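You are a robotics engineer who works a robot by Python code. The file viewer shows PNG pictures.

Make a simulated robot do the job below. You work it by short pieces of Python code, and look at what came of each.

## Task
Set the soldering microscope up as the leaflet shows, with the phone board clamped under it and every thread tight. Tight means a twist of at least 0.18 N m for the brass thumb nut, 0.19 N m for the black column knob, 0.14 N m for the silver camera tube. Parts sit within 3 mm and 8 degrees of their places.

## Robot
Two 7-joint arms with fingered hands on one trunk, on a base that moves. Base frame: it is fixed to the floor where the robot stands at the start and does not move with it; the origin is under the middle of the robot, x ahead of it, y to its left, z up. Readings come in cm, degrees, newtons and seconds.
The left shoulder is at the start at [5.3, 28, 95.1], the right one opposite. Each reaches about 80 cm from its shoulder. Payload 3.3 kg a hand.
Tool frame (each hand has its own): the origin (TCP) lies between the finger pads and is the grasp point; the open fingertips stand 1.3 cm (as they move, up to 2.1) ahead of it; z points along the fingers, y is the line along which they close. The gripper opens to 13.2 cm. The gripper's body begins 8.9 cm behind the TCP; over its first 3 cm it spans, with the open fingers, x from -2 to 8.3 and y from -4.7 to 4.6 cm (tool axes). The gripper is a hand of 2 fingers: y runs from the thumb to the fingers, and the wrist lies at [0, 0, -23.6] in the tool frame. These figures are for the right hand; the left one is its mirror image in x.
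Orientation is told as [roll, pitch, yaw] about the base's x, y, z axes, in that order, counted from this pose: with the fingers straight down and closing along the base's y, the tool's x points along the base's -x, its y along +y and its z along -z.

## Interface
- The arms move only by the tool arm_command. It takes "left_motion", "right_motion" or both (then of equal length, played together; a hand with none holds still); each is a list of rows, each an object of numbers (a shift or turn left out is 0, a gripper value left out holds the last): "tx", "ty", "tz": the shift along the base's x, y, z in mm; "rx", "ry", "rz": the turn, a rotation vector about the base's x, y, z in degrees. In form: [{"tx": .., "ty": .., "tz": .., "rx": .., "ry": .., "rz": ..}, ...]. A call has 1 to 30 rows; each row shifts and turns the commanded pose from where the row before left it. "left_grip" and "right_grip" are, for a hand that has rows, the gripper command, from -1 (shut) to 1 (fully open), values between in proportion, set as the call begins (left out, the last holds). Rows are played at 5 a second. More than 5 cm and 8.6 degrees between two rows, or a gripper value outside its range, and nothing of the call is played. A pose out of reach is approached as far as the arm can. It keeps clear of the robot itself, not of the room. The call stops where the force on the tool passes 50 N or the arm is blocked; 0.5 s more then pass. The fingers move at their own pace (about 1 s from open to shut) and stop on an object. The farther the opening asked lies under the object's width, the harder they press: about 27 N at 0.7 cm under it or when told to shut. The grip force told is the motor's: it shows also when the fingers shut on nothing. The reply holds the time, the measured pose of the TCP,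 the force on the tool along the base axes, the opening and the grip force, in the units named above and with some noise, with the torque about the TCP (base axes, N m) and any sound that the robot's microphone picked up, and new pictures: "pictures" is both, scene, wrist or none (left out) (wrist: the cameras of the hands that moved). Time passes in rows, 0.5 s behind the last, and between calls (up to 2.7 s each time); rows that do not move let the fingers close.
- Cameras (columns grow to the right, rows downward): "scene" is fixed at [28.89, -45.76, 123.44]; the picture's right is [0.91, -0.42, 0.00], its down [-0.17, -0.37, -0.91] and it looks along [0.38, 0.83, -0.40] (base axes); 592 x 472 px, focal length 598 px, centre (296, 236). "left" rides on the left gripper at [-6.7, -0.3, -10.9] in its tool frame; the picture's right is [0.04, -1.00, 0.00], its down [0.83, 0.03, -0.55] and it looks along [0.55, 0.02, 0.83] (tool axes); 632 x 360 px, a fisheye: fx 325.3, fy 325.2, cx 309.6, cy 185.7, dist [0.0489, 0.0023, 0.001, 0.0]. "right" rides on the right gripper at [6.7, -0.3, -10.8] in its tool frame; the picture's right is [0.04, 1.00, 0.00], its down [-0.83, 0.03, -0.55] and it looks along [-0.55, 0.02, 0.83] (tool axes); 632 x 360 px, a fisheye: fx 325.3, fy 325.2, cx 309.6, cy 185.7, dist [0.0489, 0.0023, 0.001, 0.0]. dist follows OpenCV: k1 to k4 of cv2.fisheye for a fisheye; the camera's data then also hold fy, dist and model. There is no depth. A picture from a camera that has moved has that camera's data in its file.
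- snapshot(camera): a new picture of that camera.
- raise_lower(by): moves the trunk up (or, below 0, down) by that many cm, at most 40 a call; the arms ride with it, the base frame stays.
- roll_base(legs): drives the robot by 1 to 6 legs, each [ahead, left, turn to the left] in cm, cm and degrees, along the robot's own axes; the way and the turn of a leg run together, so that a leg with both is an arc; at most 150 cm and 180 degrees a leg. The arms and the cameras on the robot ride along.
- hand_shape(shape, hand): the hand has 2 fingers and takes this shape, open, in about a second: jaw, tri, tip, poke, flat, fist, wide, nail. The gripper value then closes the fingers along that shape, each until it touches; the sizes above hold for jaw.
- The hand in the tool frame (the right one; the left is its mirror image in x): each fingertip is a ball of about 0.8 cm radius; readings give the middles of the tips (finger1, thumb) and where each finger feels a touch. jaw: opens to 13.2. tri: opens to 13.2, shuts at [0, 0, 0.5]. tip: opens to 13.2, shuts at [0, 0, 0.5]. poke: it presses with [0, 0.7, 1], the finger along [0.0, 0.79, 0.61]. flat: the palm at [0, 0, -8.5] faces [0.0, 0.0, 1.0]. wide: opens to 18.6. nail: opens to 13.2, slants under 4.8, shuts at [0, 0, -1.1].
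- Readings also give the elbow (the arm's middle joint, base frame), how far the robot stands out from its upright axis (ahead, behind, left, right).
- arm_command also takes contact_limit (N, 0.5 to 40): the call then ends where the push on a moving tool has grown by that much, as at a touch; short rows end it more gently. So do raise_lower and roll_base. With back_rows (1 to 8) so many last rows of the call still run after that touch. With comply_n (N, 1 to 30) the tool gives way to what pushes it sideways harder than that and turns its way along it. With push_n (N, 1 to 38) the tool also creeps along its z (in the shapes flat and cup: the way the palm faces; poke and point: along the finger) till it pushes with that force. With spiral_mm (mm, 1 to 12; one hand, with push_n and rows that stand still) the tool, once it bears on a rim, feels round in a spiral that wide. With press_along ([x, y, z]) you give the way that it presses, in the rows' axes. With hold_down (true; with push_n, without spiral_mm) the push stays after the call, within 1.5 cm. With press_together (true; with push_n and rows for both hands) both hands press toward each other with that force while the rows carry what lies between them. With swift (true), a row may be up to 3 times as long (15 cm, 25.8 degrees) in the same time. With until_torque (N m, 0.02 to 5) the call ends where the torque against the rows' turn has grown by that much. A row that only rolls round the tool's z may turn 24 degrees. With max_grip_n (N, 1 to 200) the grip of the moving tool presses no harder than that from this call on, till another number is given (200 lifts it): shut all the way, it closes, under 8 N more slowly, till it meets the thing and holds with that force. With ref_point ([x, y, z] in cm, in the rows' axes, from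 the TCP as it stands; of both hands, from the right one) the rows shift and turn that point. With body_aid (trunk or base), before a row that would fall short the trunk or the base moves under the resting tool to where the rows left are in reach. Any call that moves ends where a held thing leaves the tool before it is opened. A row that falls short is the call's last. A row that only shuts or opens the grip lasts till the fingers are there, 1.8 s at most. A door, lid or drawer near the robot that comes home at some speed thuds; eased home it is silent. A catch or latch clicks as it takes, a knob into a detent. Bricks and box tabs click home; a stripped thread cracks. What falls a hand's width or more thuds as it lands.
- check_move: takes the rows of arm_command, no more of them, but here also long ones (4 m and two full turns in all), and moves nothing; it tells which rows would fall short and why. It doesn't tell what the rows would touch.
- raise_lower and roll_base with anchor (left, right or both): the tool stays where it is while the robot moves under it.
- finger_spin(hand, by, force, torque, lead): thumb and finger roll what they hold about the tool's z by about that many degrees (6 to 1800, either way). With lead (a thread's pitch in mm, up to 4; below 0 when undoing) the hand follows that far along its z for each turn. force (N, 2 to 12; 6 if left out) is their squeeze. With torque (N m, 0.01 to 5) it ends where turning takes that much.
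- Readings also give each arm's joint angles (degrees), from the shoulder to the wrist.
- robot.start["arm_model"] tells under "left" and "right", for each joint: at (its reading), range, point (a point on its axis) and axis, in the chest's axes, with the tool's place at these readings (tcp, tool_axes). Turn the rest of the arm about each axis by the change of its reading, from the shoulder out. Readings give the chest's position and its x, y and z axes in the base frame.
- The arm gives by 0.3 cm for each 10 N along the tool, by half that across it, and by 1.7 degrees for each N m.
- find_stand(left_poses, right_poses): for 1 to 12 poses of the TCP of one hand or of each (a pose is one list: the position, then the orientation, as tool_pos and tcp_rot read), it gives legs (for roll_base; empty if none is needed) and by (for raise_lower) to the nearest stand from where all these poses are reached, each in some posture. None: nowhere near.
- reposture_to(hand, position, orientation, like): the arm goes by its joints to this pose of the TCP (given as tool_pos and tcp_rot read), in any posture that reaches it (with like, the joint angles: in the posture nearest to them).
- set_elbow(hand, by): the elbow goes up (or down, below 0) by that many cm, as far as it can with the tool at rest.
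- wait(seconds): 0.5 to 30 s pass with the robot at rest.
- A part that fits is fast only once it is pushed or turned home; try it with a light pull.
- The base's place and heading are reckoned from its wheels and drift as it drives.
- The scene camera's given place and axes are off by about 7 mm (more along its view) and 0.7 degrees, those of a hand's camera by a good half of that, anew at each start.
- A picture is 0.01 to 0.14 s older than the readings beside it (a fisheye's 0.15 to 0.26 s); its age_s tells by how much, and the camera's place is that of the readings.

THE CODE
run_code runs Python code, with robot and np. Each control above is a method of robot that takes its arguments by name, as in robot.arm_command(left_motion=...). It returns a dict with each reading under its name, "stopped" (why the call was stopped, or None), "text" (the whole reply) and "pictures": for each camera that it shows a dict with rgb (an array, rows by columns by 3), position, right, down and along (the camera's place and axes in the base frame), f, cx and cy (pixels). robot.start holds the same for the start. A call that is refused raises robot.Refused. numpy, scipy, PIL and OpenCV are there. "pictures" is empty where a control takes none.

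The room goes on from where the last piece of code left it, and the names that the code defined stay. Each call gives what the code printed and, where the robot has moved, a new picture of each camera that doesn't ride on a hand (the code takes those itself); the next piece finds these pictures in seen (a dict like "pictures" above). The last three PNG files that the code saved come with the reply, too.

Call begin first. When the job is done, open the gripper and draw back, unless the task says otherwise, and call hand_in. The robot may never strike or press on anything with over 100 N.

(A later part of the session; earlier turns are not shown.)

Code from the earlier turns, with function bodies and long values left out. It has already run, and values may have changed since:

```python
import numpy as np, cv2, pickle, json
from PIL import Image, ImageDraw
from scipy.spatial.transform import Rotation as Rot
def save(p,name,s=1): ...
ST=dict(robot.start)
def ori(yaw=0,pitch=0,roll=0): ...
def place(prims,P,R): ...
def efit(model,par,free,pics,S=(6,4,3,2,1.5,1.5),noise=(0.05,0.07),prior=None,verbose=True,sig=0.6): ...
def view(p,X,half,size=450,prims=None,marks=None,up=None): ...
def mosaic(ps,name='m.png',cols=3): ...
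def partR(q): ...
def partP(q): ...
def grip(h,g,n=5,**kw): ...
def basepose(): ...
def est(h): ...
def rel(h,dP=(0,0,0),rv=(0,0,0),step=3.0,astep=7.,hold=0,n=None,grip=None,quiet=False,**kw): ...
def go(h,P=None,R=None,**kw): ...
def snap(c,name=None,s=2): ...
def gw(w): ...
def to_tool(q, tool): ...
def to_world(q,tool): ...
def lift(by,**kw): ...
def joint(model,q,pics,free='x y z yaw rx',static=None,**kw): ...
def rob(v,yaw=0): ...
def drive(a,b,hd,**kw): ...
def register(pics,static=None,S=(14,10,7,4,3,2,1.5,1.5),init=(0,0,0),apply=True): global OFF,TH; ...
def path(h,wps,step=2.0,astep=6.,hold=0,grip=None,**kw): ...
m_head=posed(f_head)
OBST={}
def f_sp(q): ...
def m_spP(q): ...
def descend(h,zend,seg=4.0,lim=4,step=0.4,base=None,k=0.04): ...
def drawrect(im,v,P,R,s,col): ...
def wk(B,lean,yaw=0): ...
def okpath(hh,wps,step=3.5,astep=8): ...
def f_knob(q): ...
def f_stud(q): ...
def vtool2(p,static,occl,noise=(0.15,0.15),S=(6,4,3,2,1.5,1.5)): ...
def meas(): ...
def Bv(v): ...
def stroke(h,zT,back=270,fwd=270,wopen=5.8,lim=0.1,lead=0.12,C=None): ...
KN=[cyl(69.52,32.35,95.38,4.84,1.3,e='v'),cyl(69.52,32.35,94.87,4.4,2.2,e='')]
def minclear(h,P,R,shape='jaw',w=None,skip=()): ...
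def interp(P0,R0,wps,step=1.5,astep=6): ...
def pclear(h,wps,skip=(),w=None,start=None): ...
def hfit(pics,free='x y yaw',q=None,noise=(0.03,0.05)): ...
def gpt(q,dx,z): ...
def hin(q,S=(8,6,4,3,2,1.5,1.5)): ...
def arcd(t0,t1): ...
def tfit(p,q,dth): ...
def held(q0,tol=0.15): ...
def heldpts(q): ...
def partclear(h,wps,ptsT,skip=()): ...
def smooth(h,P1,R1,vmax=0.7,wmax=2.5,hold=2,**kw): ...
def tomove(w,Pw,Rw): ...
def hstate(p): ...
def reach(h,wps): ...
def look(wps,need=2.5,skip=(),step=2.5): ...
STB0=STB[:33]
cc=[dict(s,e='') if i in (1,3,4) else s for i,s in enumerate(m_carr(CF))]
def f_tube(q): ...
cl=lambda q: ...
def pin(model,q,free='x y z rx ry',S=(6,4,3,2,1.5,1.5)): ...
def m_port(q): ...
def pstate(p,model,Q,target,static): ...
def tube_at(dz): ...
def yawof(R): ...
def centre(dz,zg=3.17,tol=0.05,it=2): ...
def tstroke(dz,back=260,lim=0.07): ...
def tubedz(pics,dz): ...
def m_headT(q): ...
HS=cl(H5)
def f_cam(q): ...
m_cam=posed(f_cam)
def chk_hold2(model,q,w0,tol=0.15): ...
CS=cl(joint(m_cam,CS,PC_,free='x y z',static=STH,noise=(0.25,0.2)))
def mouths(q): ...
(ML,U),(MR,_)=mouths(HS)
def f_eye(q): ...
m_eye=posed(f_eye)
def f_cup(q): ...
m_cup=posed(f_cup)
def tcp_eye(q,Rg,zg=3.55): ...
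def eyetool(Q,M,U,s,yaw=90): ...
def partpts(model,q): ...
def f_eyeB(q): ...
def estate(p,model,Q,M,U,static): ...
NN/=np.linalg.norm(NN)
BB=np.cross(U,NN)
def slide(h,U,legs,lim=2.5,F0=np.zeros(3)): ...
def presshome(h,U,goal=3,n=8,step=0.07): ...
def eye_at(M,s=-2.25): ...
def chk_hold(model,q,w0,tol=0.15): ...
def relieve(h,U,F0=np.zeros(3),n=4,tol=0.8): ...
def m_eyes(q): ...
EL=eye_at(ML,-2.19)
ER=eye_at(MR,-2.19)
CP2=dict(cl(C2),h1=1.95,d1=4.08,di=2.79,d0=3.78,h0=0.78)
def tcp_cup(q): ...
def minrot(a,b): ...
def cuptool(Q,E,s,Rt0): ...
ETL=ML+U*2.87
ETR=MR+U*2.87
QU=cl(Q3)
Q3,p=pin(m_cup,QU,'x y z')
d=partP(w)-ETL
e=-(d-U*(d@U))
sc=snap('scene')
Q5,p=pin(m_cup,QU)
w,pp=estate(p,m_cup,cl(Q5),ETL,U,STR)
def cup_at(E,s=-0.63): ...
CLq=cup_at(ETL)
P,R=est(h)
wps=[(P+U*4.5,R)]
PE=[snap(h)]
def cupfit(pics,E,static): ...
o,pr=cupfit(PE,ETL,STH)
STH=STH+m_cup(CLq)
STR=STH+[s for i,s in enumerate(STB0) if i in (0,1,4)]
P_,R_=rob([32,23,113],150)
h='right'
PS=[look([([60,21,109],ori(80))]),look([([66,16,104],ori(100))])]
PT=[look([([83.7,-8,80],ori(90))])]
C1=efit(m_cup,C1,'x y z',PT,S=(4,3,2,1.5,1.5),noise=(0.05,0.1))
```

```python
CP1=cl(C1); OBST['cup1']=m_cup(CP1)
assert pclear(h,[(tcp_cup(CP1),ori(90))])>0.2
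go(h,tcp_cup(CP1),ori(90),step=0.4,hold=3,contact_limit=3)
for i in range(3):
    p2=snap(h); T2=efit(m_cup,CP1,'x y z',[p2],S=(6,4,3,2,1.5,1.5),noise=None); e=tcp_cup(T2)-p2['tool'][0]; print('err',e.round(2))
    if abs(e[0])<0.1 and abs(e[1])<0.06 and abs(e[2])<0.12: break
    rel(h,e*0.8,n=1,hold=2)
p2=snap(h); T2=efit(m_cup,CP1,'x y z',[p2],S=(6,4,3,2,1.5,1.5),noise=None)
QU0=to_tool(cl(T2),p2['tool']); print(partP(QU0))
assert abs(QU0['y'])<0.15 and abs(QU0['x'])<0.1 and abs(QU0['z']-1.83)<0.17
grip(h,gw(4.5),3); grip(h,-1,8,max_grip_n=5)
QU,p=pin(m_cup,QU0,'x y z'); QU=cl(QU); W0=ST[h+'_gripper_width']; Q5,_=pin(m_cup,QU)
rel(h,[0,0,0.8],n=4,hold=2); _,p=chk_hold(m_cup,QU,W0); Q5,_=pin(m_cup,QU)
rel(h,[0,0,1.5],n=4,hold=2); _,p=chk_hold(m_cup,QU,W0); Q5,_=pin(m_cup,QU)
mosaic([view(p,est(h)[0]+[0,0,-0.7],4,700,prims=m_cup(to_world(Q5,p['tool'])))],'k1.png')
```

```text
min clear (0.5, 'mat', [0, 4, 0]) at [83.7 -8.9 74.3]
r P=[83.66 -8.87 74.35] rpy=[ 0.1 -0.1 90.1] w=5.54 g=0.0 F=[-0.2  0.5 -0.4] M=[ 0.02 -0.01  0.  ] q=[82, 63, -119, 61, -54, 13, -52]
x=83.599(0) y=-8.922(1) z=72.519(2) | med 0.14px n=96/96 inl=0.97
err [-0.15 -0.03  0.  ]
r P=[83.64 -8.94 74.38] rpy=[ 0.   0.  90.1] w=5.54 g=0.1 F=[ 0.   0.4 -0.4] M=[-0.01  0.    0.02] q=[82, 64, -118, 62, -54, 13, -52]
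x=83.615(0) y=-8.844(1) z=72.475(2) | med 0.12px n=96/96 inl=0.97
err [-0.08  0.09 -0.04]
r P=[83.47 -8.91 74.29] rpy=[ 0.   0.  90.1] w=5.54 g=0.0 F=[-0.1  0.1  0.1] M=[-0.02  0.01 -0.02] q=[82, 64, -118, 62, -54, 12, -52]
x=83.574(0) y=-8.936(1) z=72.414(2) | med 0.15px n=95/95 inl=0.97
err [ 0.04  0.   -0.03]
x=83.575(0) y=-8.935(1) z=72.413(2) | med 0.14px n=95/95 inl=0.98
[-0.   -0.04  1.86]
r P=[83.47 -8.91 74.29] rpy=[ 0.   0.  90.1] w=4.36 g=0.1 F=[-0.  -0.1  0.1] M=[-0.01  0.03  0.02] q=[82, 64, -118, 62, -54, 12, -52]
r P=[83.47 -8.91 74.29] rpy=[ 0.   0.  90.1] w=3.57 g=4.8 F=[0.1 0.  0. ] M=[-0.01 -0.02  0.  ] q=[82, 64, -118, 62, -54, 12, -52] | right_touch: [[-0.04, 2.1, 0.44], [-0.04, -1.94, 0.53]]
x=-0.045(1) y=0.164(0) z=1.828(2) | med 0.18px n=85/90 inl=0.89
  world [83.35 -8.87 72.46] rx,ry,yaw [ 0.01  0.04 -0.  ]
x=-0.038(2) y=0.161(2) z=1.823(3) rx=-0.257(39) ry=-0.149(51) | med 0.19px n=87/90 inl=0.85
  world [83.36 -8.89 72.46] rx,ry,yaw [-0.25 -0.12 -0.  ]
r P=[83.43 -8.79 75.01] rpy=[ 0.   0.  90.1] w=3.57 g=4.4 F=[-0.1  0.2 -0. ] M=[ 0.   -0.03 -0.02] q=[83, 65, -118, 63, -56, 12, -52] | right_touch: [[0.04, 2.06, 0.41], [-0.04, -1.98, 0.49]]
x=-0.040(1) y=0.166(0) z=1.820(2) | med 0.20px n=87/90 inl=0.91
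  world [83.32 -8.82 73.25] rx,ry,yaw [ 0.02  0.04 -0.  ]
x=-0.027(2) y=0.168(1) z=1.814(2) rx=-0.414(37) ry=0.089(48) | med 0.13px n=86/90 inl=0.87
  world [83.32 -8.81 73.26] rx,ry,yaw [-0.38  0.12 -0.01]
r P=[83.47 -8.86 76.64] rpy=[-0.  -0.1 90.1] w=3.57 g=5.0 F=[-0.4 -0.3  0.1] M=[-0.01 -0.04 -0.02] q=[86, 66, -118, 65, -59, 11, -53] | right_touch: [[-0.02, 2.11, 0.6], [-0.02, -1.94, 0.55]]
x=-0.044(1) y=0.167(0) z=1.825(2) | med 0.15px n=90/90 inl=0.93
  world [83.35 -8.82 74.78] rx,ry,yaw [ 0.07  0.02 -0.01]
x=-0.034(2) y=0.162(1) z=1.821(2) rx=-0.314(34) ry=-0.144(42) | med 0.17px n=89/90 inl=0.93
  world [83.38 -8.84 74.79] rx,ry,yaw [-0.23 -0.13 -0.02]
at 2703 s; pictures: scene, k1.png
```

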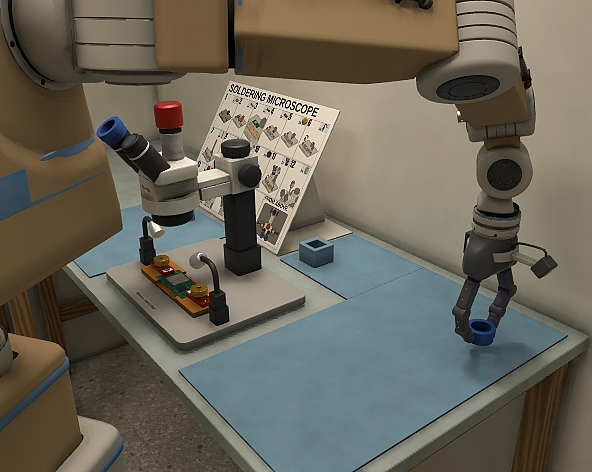

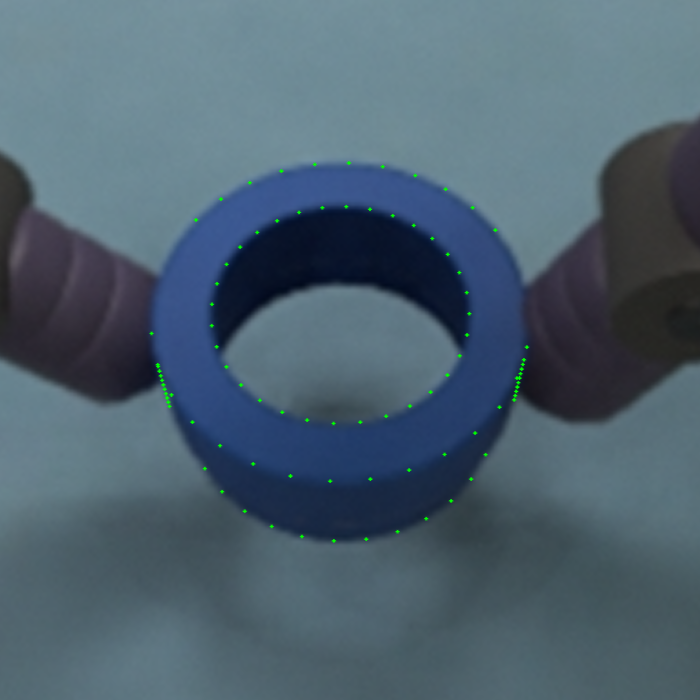

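```python
OBST.pop('cup1',None)
smooth(h,[81,-5,84],ori(90),vmax=0.9); _,p=chk_hold(m_cup,QU,W0)
assert reach(h,[([72,6,88],ori(90))])
smooth(h,[72,6,88],ori(90),vmax=1.0); _,p=chk_hold(m_cup,QU,W0)
lift(12,contact_limit=15); _,p=chk_hold(m_cup,QU,W0)
drive(11,29,basepose()[2],anchor='right'); _,p=chk_hold(m_cup,QU,W0)
assert reach(h,[([58,11,100],ori(90))])
smooth(h,[58,11,100],ori(90),vmax=1.0); _,p=chk_hold(m_cup,QU,W0)
drive(2,37,basepose()[2],anchor='right'); _,p=chk_hold(m_cup,QU,W0)
```

```text
r P=[81.06 -4.84 84.11] rpy=[ 0.   0.  90.1] w=3.57 g=5.0 F=[ 0.1 -0.1  0.2] M=[-0.01  0.01 -0.01] q=[97, 71, -112, 83, -73, 4, -43] | right_touch: [[0.05, 2.12, 0.52], [-0.01, -1.83, 0.57]]
x=-0.043(1) y=0.166(0) z=1.827(2) | med 0.13px n=89/90 inl=0.89
  world [80.88 -4.89 82.22] rx,ry,yaw [ 0.03  0.05 -0.05]
r P=[71.91  6.21 87.93] rpy=[ 0.3 -0.3 90.1] w=3.57 g=4.7 F=[-0.3 -0.1 -0.1] M=[0.01 0.02 0.04] q=[108, 63, -117, 114, -75, 2, -6] | right_touch: [[0.09, 2.15, 0.55], [0.04, -1.9, 0.43]]
x=-0.054(1) y=0.163(0) z=1.844(2) | med 0.14px n=84/90 inl=0.92
  world [71.8   6.12 86.12] rx,ry,yaw [ 0.15  0.21 -0.04]
l P=[ 35.01  57.45 113.04] rpy=[   0.1   -0.1 -175.1] w=5.38 g=0.0 F=[ 0.6 -0.6 -0.8] M=[-0.01  0.    0.01] q=[119, 35, -99, 123, -84, 24, 58] | right_touch: [[0.04, 2.0, 0.53], [0.05, -1.88, 0.47]]
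r P=[71.79  6.04 99.88] rpy=[-0.  -0.1 90.1] w=3.57 g=5.1 F=[-0.8 -0.4  0.4] M=[ 0.04 -0.01 -0.01] q=[95, 64, -100, 112, -84, 0, -7]
chest [ 22.29  20.32 132.15] [-60.3, 15.8]
x=-0.056(1) y=0.164(0) z=1.842(2) | med 0.17px n=88/89 inl=0.91
  world [71.66  6.1  98.04] rx,ry,yaw [ 0.11  0.05 -0.02]
l P=[ 24.38  66.48 113.05] rpy=[   0.1   -0.2 -175.1] w=5.38 g=0.0 F=[ 1.2 -0.4  0.9] M=[ 0.03 -0.01 -0.04] q=[119, 35, -99, 123, -84, 24, 58] | right_touch: [[0.06, 2.13, 0.47], [0.03, -1.88, 0.42]]
r P=[71.88  6.24 99.9 ] rpy=[-0.  -0.1 90.1] w=3.57 g=4.6 F=[-1.   0.6  0.5] M=[-0.01  0.    0.03] q=[96, 66, -102, 76, -83, 4, -45]
base [11.12 29.31 35.08] [42.8, 31.2, 48.5, 62.0]
x=-0.057(1) y=0.162(0) z=1.841(2) | med 0.16px n=89/90 inl=0.90
  world [71.76  6.29 98.08] rx,ry,yaw [0.11 0.05 0.01]
r P=[ 58.06  10.96 100.04] rpy=[-0.  -0.1 90.1] w=3.57 g=4.5 F=[0.2 0.3 0.3] M=[-0.   -0.02 -0.02] q=[109, 72, -117, 124, -79, -1, -5] | right_touch: [[0.0, 2.11, 0.57], [0.07, -1.87, 0.48]]
x=-0.062(1) y=0.157(0) z=1.840(2) | med 0.15px n=87/90 inl=0.93
  world [57.9  11.04 98.18] rx,ry,yaw [ 0.06  0.05 -0.05]
l P=[ 15.41  73.98 112.94] rpy=[   0.     0.  -175.1] w=5.38 g=0.0 F=[ 0.8 -0.8  0.7] M=[0.   0.01 0.03] q=[119, 35, -99, 123, -84, 24, 58] | right_touch: [[0.02, 2.17, 0.46], [0.0, -1.88, 0.48]]
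r P=[ 58.17  11.03 100.11] rpy=[ 0.  -0.1 90.2] w=3.57 g=5.2 F=[ 0.1 -0.2  0.1] M=[ 0.01 -0.01 -0.03] q=[108, 77, -116, 95, -81, 3, -38]
base [ 1.96 36.86 34.68] [37.1, 29.8, 48.6, 62.0]
x=-0.065(1) y=0.157(0) z=1.844(2) | med 0.18px n=87/89 inl=0.87
  world [58.06 11.09 98.25] rx,ry,yaw [0.11 0.06 0.09]
at 2732 s; pictures: scene
```

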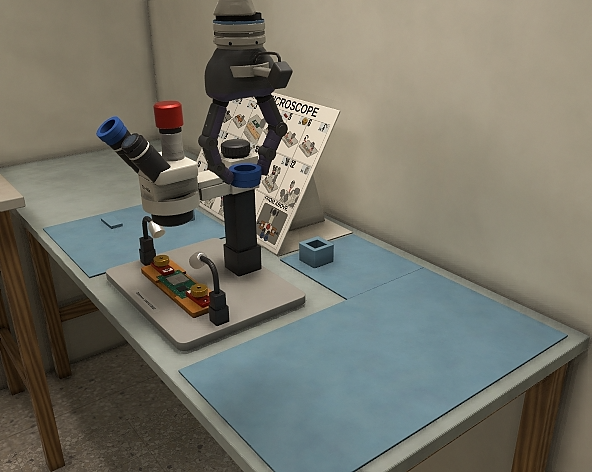

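```python
B=basepose(); drive(B[0],B[1],24.5); _,p=chk_hold(m_cup,QU,W0)
assert reach(h,[([56,12,101],ori(90))])
smooth(h,[56,12,101],ori(90),vmax=1.0); _,p=chk_hold(m_cup,QU,W0)
B=basepose(); drive(B[0],B[1],14); _,p=chk_hold(m_cup,QU,W0)
Pp,Rp=cuptool(QU,ETR,2.5,ori(90)); print(Pp,Rp.round(2))
half=Rot.from_rotvec(0.5*Rot.from_matrix(Rp@ori(90).T).as_rotvec()).as_matrix()@ori(90)
wps=[([53,10,104],ori(90)),([51,19,107],half),(Pp+[0,-4,1],Rp),(Pp,Rp),cuptool(QU,ETR,-0.63,ori(90))]
assert reach(h,wps); pclear(h,wps); assert partclear(h,wps[:4],partpts(m_cup,QU))>1.4
PS=[]
for P_,R_ in wps[:3]:
    smooth(h,P_,R_,vmax=0.9,wmax=2.5,hold=3); _,p=chk_hold(m_cup,QU,W0); PS.append(p)
q,st_=register(PS[1:],static=STR,S=(24,18,14,10,7,4,3,2,1.5,1.5))
mosaic([view(p,[53,31,100],8,600,prims=st_) for p in q['_pics']],'k1.png')
```

```text
l P=[ 21.77  71.2  113.05] rpy=[  0.   -0.2 174.7] w=5.38 g=0.0 F=[ 0.4 -0.4  0.3] M=[ 0.03 -0.01 -0.01] q=[119, 35, -99, 123, -84, 24, 58] | right_touch: [[0.02, 2.13, 0.51], [0.05, -1.93, 0.47]]
r P=[ 52.69   1.39 100.12] rpy=[-0.1  0.1 80. ] w=3.55 g=5.5 F=[-0.1 -0.8 -0.2] M=[-0.    0.02 -0.02] q=[108, 77, -116, 95, -81, 3, -38]
base [ 2.2  36.91 24.88] [37.2, 28.9, 48.7, 62.0]
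x=-0.065(1) y=0.156(0) z=1.840(2) | med 0.16px n=89/89 inl=0.96
  world [52.56  1.48 98.27] rx,ry,yaw [ -0.08  -0.03 -10.13]
r P=[ 55.9   11.87 100.91] rpy=[ 0.1 -0.1 90.1] w=3.55 g=5.1 F=[ 0.1 -0.  -0.2] M=[-0.03  0.03 -0.05] q=[107, 58, -118, 91, -76, 9, -34] | right_touch: [[0.0, 2.16, 0.53], [0.01, -1.85, 0.49]]
x=-0.062(1) y=0.156(0) z=1.837(2) | med 0.17px n=87/89 inl=0.87
  world [55.82 11.99 99.12] rx,ry,yaw [ 0.1   0.13 -0.05]
l P=[ 27.91  66.84 113.04] rpy=[  0.   -0.2 163.7] w=5.38 g=0.0 F=[-0.1  0.1  0.5] M=[-0.02 -0.01 -0.02] q=[119, 35, -99, 123, -84, 24, 58] | right_touch: [[-0.02, 2.09, 0.52], [0.06, -1.9, 0.53]]
r P=[ 50.22   2.27 101.  ] rpy=[ 0.2 -0.3 79.3] w=3.55 g=5.5 F=[0.1 0.1 0.4] M=[ 0.04  0.01 -0.04] q=[107, 58, -118, 91, -75, 9, -34]
base [ 2.06 36.71 13.68] [44.9, 29.6, 48.6, 58.5]
x=-0.064(1) y=0.155(0) z=1.839(2) | med 0.13px n=88/89 inl=0.95
  world [50.09  2.34 99.15] rx,ry,yaw [  0.35   0.21 -10.81]
[ 48.02  29.27 104.88] [[ 0.   -0.81  0.58]
 [-1.    0.    0.01]
 [-0.01 -0.58 -0.81]]
min clear (0.3, 'eyeR', [0, 3, 0]) at [ 49.8  29.3 102.3]
part clear (1.91, 'cupL', array([ 48. ,  29.3, 104.9]))
r P=[ 53.15  10.2  104.02] rpy=[ 0.2 -0.1 89.8] w=3.55 g=5.2 F=[-0.  -0.2  0.1] M=[-0.02  0.03  0.02] q=[109, 43, -118, 84, -76, 15, -36] | right_touch: [[0.05, 2.07, 0.49], [0.0, -1.82, 0.43]]
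x=-0.060(1) y=0.151(0) z=1.840(2) | med 0.18px n=90/90 inl=0.91
  world [ 52.95  10.14 102.15] rx,ry,yaw [ 0.08  0.17 -0.2 ]
r P=[ 51.08  18.83 107.2 ] rpy=[-17.8   0.2  89.8] w=3.55 g=4.6 F=[-0.2  0.  -0. ] M=[-0.    0.02 -0.01] q=[116, 38, -116, 114, -72, -4, -2] | right_touch: [[0.0, 2.05, 0.54], [-0.02, -1.95, 0.6]]
x=-0.061(1) y=0.148(0) z=1.843(2) | med 0.20px n=88/89 inl=0.92
  world [ 51.47  18.98 105.3 ] rx,ry,yaw [ -0.03 -17.75  -0.18]
r P=[ 47.98  25.47 105.73] rpy=[-35.4  -0.3  90.2] w=3.55 g=4.5 F=[-0.3 -0.   0. ] M=[-0.03  0.01 -0.04] q=[116, 14, -125, 130, -73, -27, 37] | right_touch: [[-0.03, 2.14, 0.45], [-0.02, -1.98, 0.46]]
x=-0.067(1) y=0.142(0) z=1.847(2) | med 0.27px n=87/88 inl=0.92
  world [ 48.97  25.41 104.23] rx,ry,yaw [  0.44 -35.45   0.09]
x=0.338(4) y=-0.157(4) z=-0.022(2) yaw=-0.051(6) | med 0.34px n=1165/1503 inl=0.78
TH 14.068704145663261 OFF [-0.66  0.54  0.  ] base [ 1.72 36.82 13.73]
at 2752 s; pictures: scene, k1.png
```

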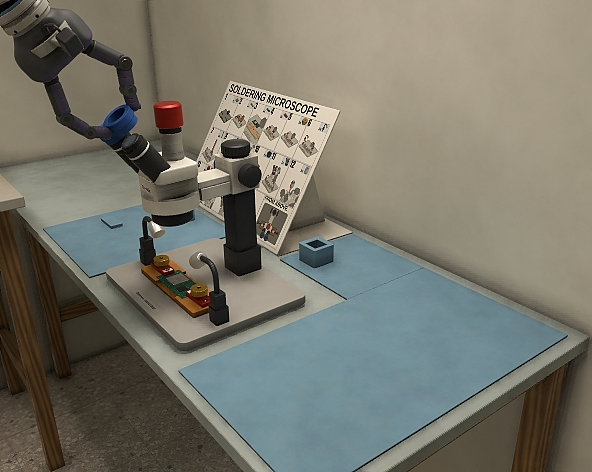

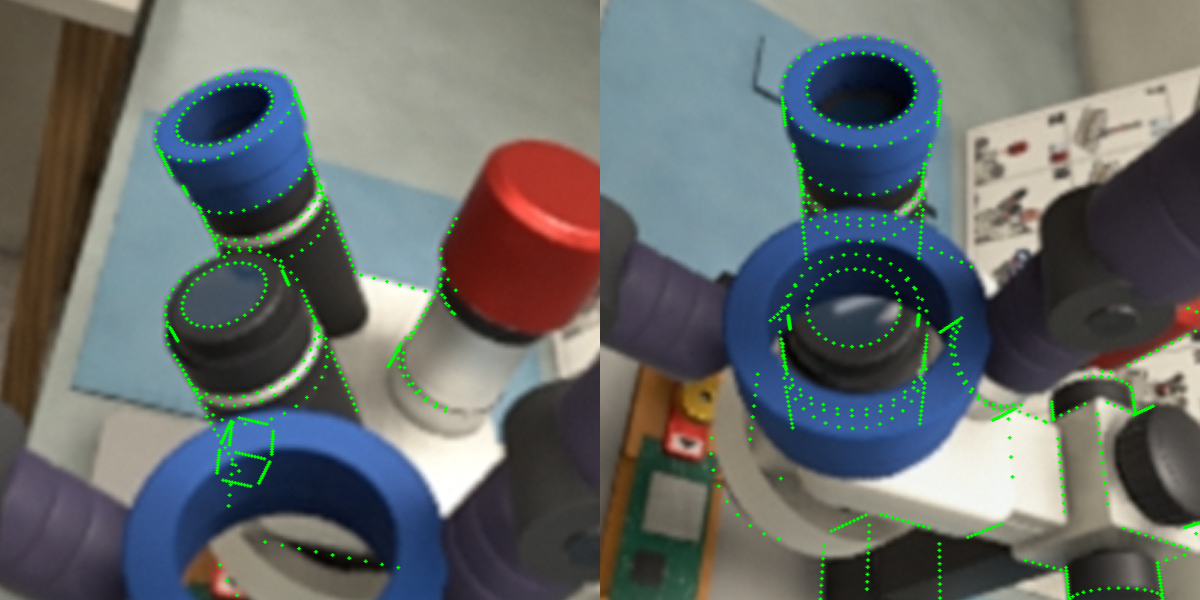

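```python
Q3,p=pin(m_cup,QU,'x y z'); QU=cl(Q3)
Pp,Rp=cuptool(QU,ETR,2.5,ori(90)); smooth(h,Pp,Rp,vmax=0.6,hold=3)
Q3,p=pin(m_cup,QU,'x y z'); QU=cl(Q3); Q5,_=pin(m_cup,QU); w,pp=estate(p,m_cup,QU,ETR,U,STR); d=partP(w)-ETR
assert np.linalg.norm(d-U*2.5)<0.6
rel(h,-(d-U*0.45),step=0.3,hold=3)
Q3,p=pin(m_cup,QU,'x y z'); QU=cl(Q3); w,pp=estate(p,m_cup,QU,ETR,U,STR); d=partP(w)-ETR
mosaic([view(pp,ETR+U*0.5,4,700,prims=STR+m_cup(w))],'k1.png')
sc=snap('scene'); Image.fromarray(sc['rgb'][90:190,85:185]).resize((900,900),Image.BICUBIC).save('k0.png')
```

```text
x=-0.068(1) y=0.143(0) z=1.849(2) | med 0.26px n=87/88 inl=0.90
  world [ 48.61  25.66 104.16] rx,ry,yaw [  0.5  -35.35   0.21]
r P=[ 48.03  29.19 104.95] rpy=[-35.6  -0.5  90.3] w=3.55 g=4.9 F=[0.  0.4 0.1] M=[-0.02  0.01 -0.01] q=[114, 8, -123, 123, -74, -26, 37] | right_touch: [[0.04, 2.07, 0.48], [-0.01, -1.81, 0.52]]
x=-0.046(1) y=0.141(0) z=1.825(2) | med 0.28px n=88/90 inl=0.89
  world [ 48.96  29.26 103.35] rx,ry,yaw [  0.58 -35.55   0.19]
x=-0.066(2) y=0.162(1) z=1.852(2) rx=0.021(36) ry=0.824(46) | med 0.22px n=88/90 inl=0.85
  world [ 48.97  29.26 103.32] rx,ry,yaw [  0.64 -34.73   0.23]
 | med 0.35px n=489/582 inl=0.76
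vis-read [ 0.03 -0.08  0.16] | along 2.64  n 0.20  b -0.20 | tilt n -0.1 b -0.6
r P=[ 49.12  29.39 103.09] rpy=[-35.6  -0.5  90.3] w=3.55 g=5.2 F=[ 0.3 -0.1 -0.1] M=[-0.02  0.04 -0.02] q=[110, 8, -125, 119, -71, -28, 33] | right_touch: [[-0.05, 2.12, 0.46], [0.04, -1.93, 0.55]]
x=-0.067(1) y=0.142(0) z=1.846(2) | med 0.23px n=86/88 inl=0.90
  world [ 50.1   29.45 101.44] rx,ry,yaw [  0.69 -35.55   0.28]
 | med 0.38px n=515/575 inl=0.73
vis-read [ 0.03 -0.08  0.11] | along 0.36  n -0.07  b -0.01 | tilt n -0.1 b -0.6
at 2757 s; pictures: scene, k1.png, k0.png
```

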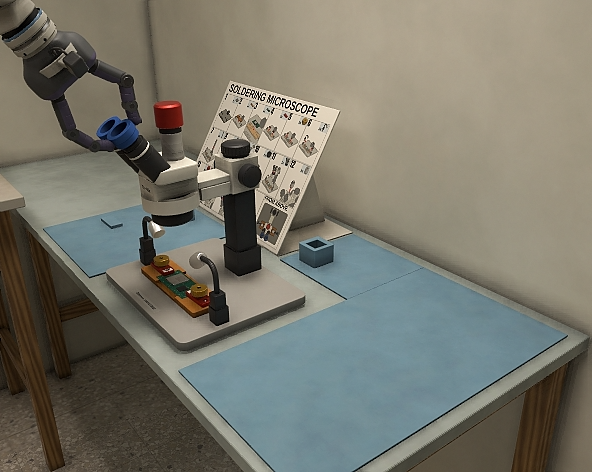

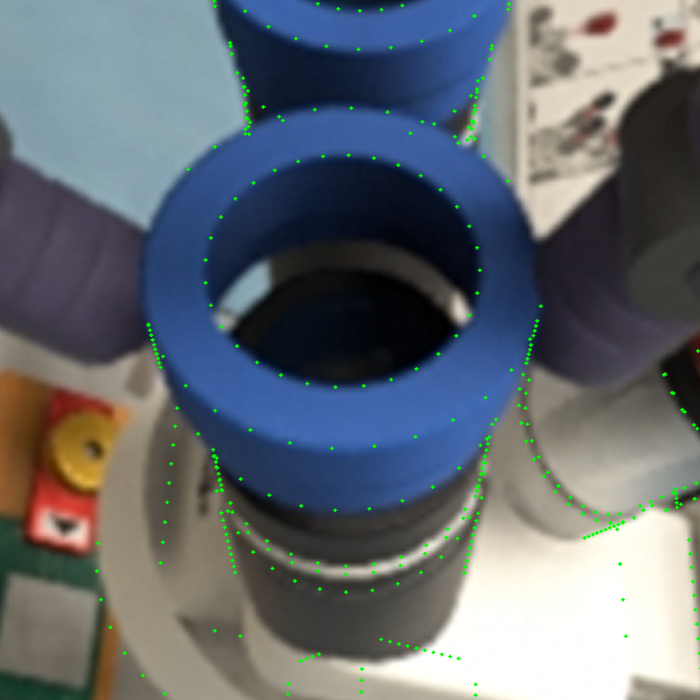

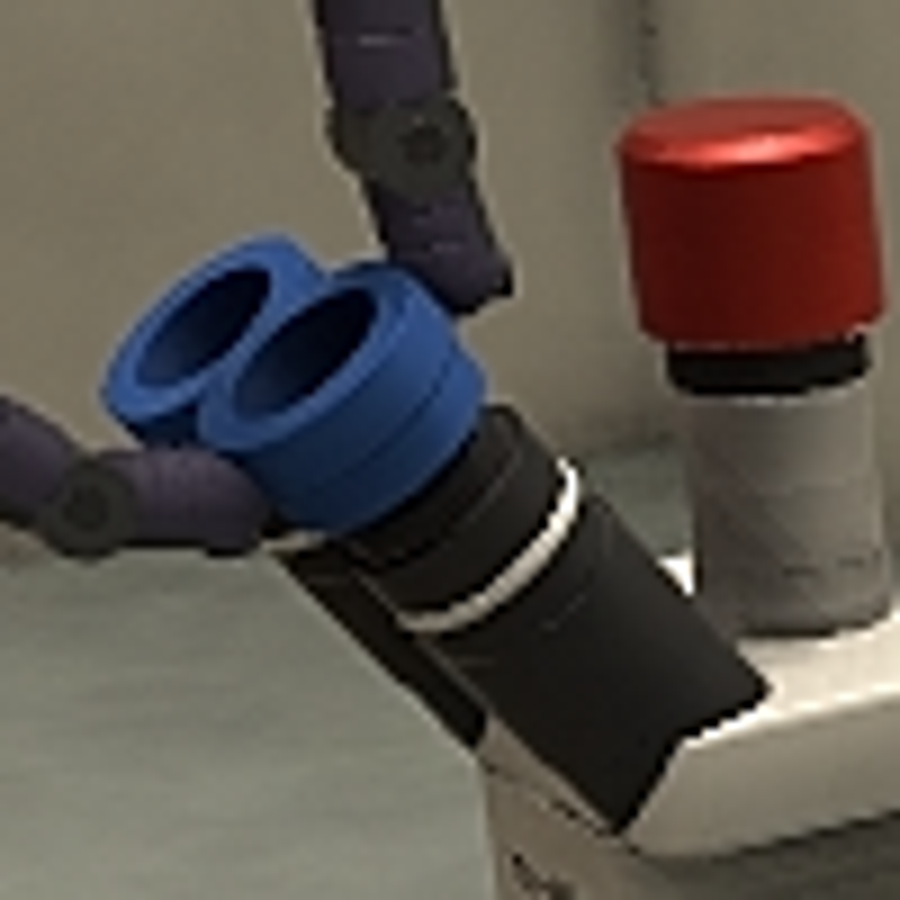

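```python
rel(h,NN*0.05,n=1,hold=1)
st=slide(h,U,[0.55,0.5],lim=2)
Q5,p=pin(m_cup,QU); w,pp=estate(p,m_cup,cl(Q5),ETR,U,STR)
if (partP(w)-ETR)@U<-0.35:
    print(presshome(h,U,goal=3,n=6,step=0.06))
    Q5,p=pin(m_cup,QU); w,pp=estate(p,m_cup,cl(Q5),ETR,U,STR)
mosaic([view(pp,ETR+U*0.5,4,700,prims=STR+m_cup(w))],'k1.png')
sc=snap('scene'); Image.fromarray(sc['rgb'][90:190,85:185]).resize((900,900),Image.BICUBIC).save('k0.png')
```

```text
r P=[ 49.12  29.39 103.1 ] rpy=[-35.6  -0.5  90.3] w=3.55 g=4.9 F=[0.1 0.3 0.4] M=[ 0.02 -0.01  0.04] q=[110, 8, -125, 119, -71, -28, 33] | right_touch: [[-0.01, 2.04, 0.54], [-0.05, -1.88, 0.45]]
[ 49.39  29.34 102.61] Faxial -0.1 side [-0.5 -0.1 -0.4] 
[ 49.8   29.3  102.18] Faxial 1.5 side [-0.2  0.2 -0.1] 
x=-0.048(2) y=0.218(1) z=1.803(2) rx=-0.392(33) ry=-0.110(42) | med 0.20px n=86/89 inl=0.93
  world [ 50.65  29.38 100.6 ] rx,ry,yaw [  0.07 -35.81  -0.14]
 | med 0.37px n=520/583 inl=0.76
vis-read [ 0.04 -0.03  0.14] | along -0.63  n -0.04  b 0.00 | tilt n -0.3 b -0.0
[ 49.8   29.3  102.18] Faxial 1.4 side [-0.2 -0.5 -0.1]
[ 49.8   29.31 102.13] Faxial 3.2 side [ 0.1 -0.6  0.1]
True
x=-0.030(2) y=0.202(1) z=1.746(2) rx=-0.495(35) ry=-0.163(45) | med 0.23px n=88/91 inl=0.92
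  world [ 50.67  29.35 100.6 ] rx,ry,yaw [ -0.08 -35.89  -0.23]
 | med 0.38px n=520/578 inl=0.76
vis-read [ 0.04 -0.04  0.14] | along -0.62  n -0.04  b -0.02 | tilt n -0.4 b 0.0
at 2765 s; pictures: scene, k1.png, k0.png
```

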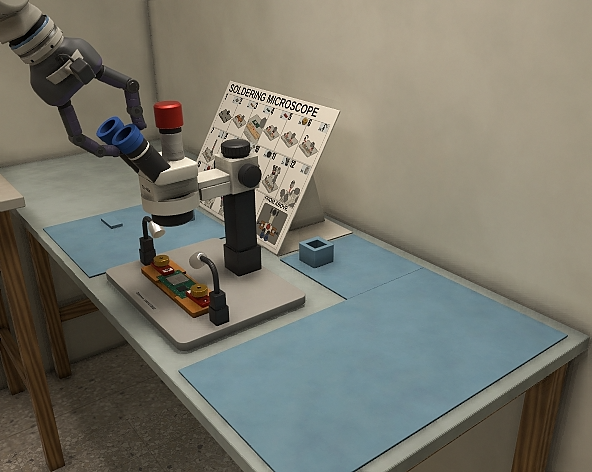

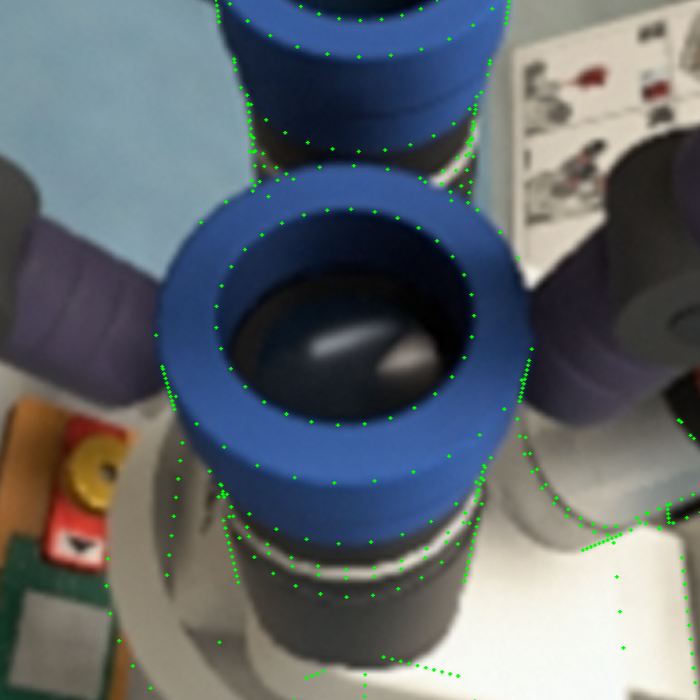

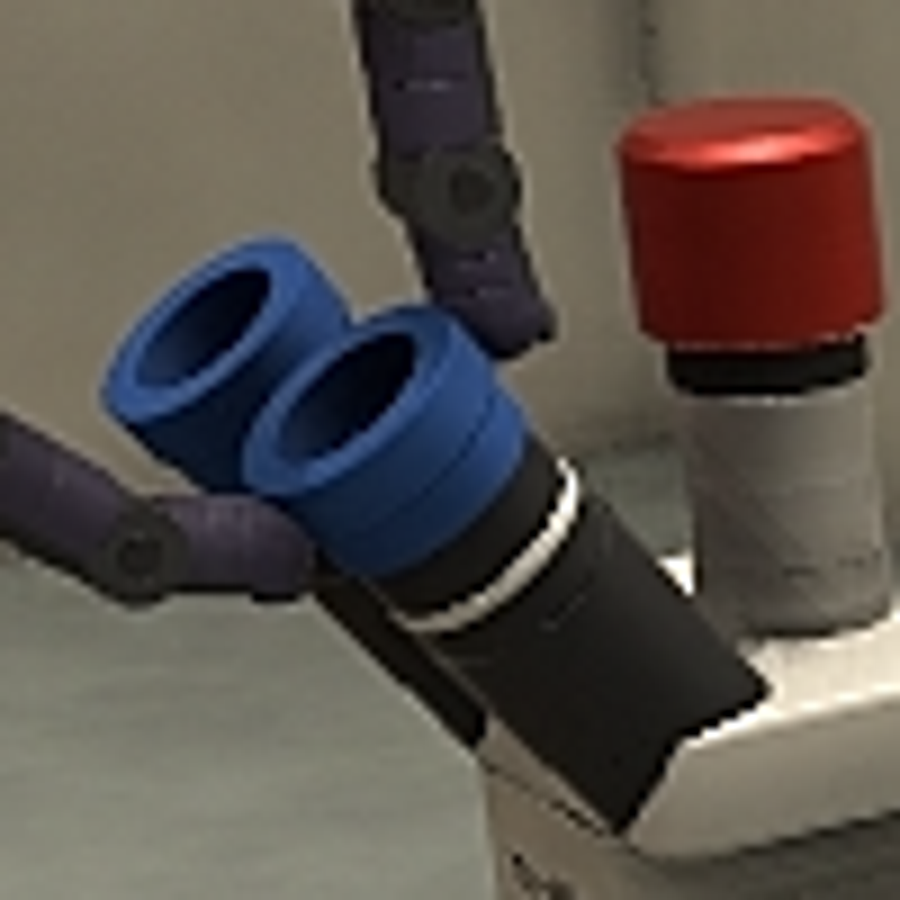

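```python
rel(h,U*0.06,n=1)
grip(h,gw(5.4),5)
CRq=cup_at(ETR); OBST['cupR']=m_cup(CRq)
P,R=est(h); wps=[(P+U*4.5,R)]; pclear(h,wps)
path(h,wps,step=0.6,hold=2,contact_limit=3)
PE=[snap(h)]
PE.append(look([([48,22.5,108],R),([51,20.5,108],ori(90))],need=1.5))
PE.append(look([([53,18,102],ori(90,0,38))]))
o,pr=cupfit(PE,ETR,STH)
PE.append(look([([57,12,94],ori(90,0,45))]))
save(PE[-1],'k0.png',2)
mosaic([view(p,ETR,4.5,500) for p in o['_pics']],'k1.png')
```

```text
r P=[ 49.8   29.31 102.14] rpy=[-35.8  -0.4  90.1] w=3.6 g=4.3 F=[-1.5 -1.   2.3] M=[-0.03  0.05 -0.02] q=[109, 8, -127, 116, -69, -29, 31] | right_touch: [[0.02, 2.1, 0.52], [-0.06, -1.78, 0.38]]
r P=[ 49.82  29.33 102.17] rpy=[-35.8  -0.4  90.1] w=5.43 g=0.0 F=[-0.7 -0.1  0.5] M=[ 0.    0.   -0.01] q=[109, 8, -127, 116, -69, -29, 31]
min clear (0.8, 'cupR', [0, 4, 0]) at [ 48.9  29.3 103.4]
r P=[ 47.07  29.29 105.87] rpy=[-35.8  -0.4  90.1] w=5.43 g=0.0 F=[-0.2 -0.7  0.4] M=[ 0.02 -0.01  0.02] q=[118, 5, -125, 125, -71, -23, 41]
min clear (3.4, 'cupR', [0, 4, 0]) at [ 47.3  27.9 106.3]
r P=[ 50.96  20.37 108.13] rpy=[-0.2 -0.3 90.2] w=5.42 g=0.0 F=[ 0.  -0.1  0.3] M=[0.   0.   0.02] q=[119, 27, -126, 90, -67, 25, -16]
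min clear (7.5, 'cupR', [0, 4, 0]) at [ 51.6  19.7 106.3]
r P=[ 52.89  18.03 101.94] rpy=[  0. -38.  90.] w=5.42 g=0.1 F=[-0.1  0.1  0.2] M=[ 0.    0.02 -0.02] q=[100, 57, -122, 86, -37, 33, -37]
n=0.012(1) b=-0.041(1) s=-0.609(1) tb=0.422(26) tn=-0.206(28) | med 0.33px n=1691/1835 inl=0.76
min clear (8.9, 'cupR', [0, 4, 0]) at [ 53.5  17.3 101. ]
r P=[57.04 12.09 94.09] rpy=[ -0.  -44.6  90. ] w=5.42 g=0.3 F=[ 0.2 -0.2 -0.2] M=[-0.01  0.    0.  ] q=[79, 48, -122, 48, -22, 58, -46]
at 2777 s; pictures: scene, k0.png, k1.png
```

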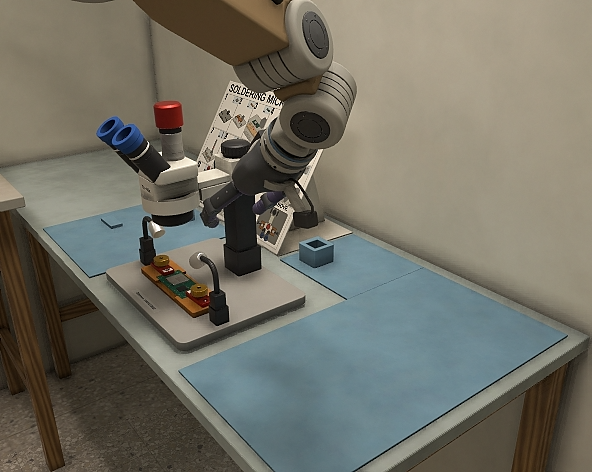

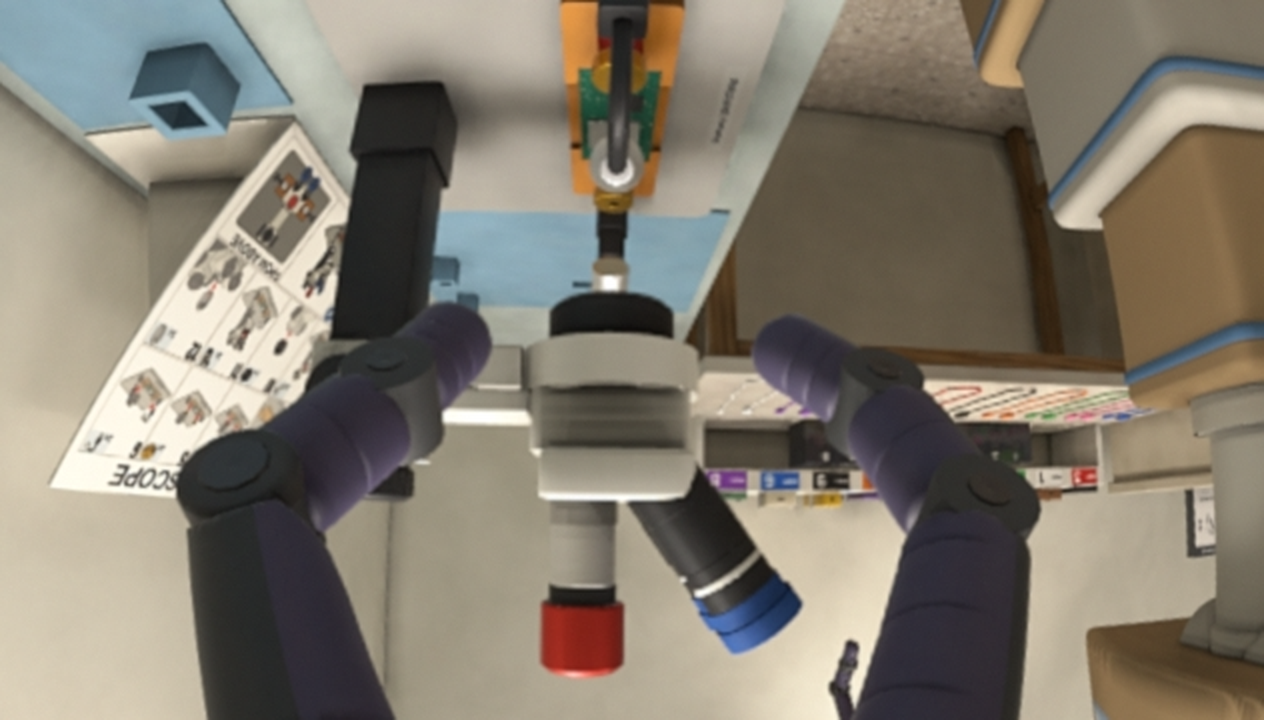

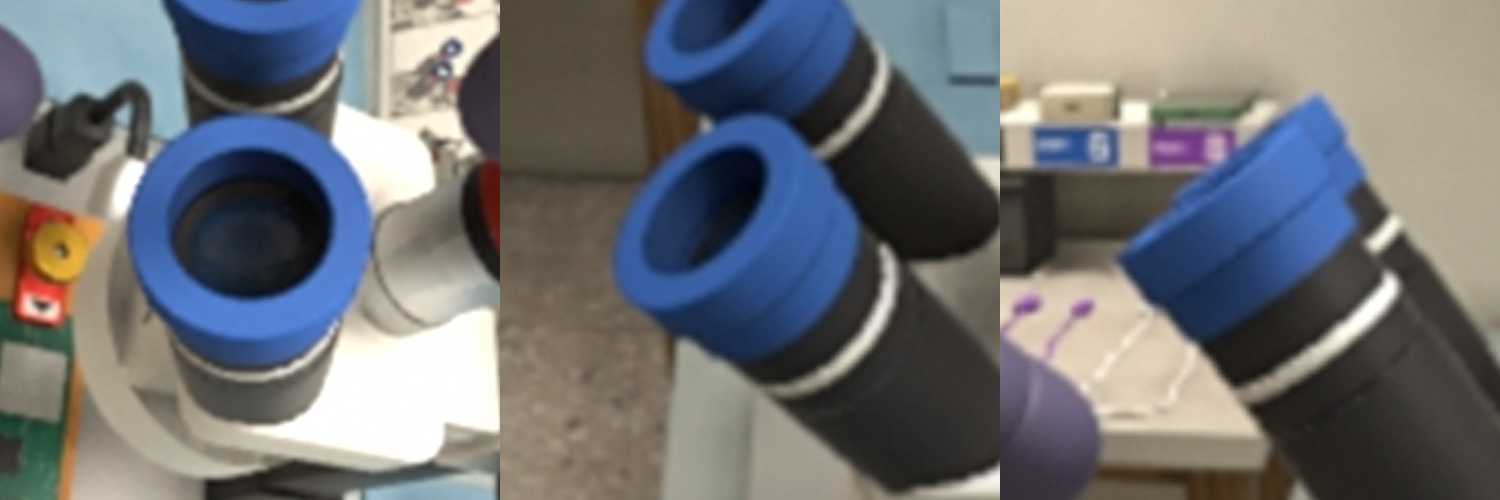

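```python
PF=[PE[-1]]
PF.append(look([([54,12,94],ori(70,0,25)),([50,14,86],ori(55,-20,25))]))
PF.append(look([([47,16,90],ori(40,-20,10)),([44,30,84],ori(5,-35))],need=3))
save(PF[-1],'k0.png',2)
def m_all(q):
    D=partR(q)@partR(HS).T
    return m_headT(q)+place(m_cam(CS)+m_eye(EL)+m_eye(ER)+m_cup(CLq)+m_cup(CRq),partP(q)-D@partP(HS),D)
H6=joint(m_all,HS,PE+PF[1:],free='x y z yaw rx ry',static=STB0+cc+KN,noise=(0.25,0.25))
mosaic([view(p,[57.1,32.35,77],15,800) for p in PF[1:]],'k1.png')
```

```text
min clear (7.1, 'lampR', [0, -4, 0]) at [50. 14. 86.]
r P=[49.9  14.   85.96] rpy=[ -3.6 -31.3  60.6] w=5.42 g=0.1 F=[ 0.5  0.1 -0.1] M=[ 0.02 -0.01  0.  ] q=[70, 61, -118, 94, -14, -6, -20]
min clear (7.6, 'lampR', [0, -4, 0]) at [49.2 14.5 87. ]
r P=[43.95 30.13 84.06] rpy=[ -3.3 -34.9   5.8] w=5.42 g=0.2 F=[ 0.  -0.1 -0.2] M=[ 0.02 -0.   -0.02] q=[56, 16, -100, 94, -71, -69, 84]
x=57.057(1) y=32.418(1) z=86.806(1) yaw=0.785(5) rx=0.257(6) ry=-0.980(5) | med 0.35px n=4607/5179 inl=0.78
at 2783 s; pictures: scene, k0.png, k1.png
```

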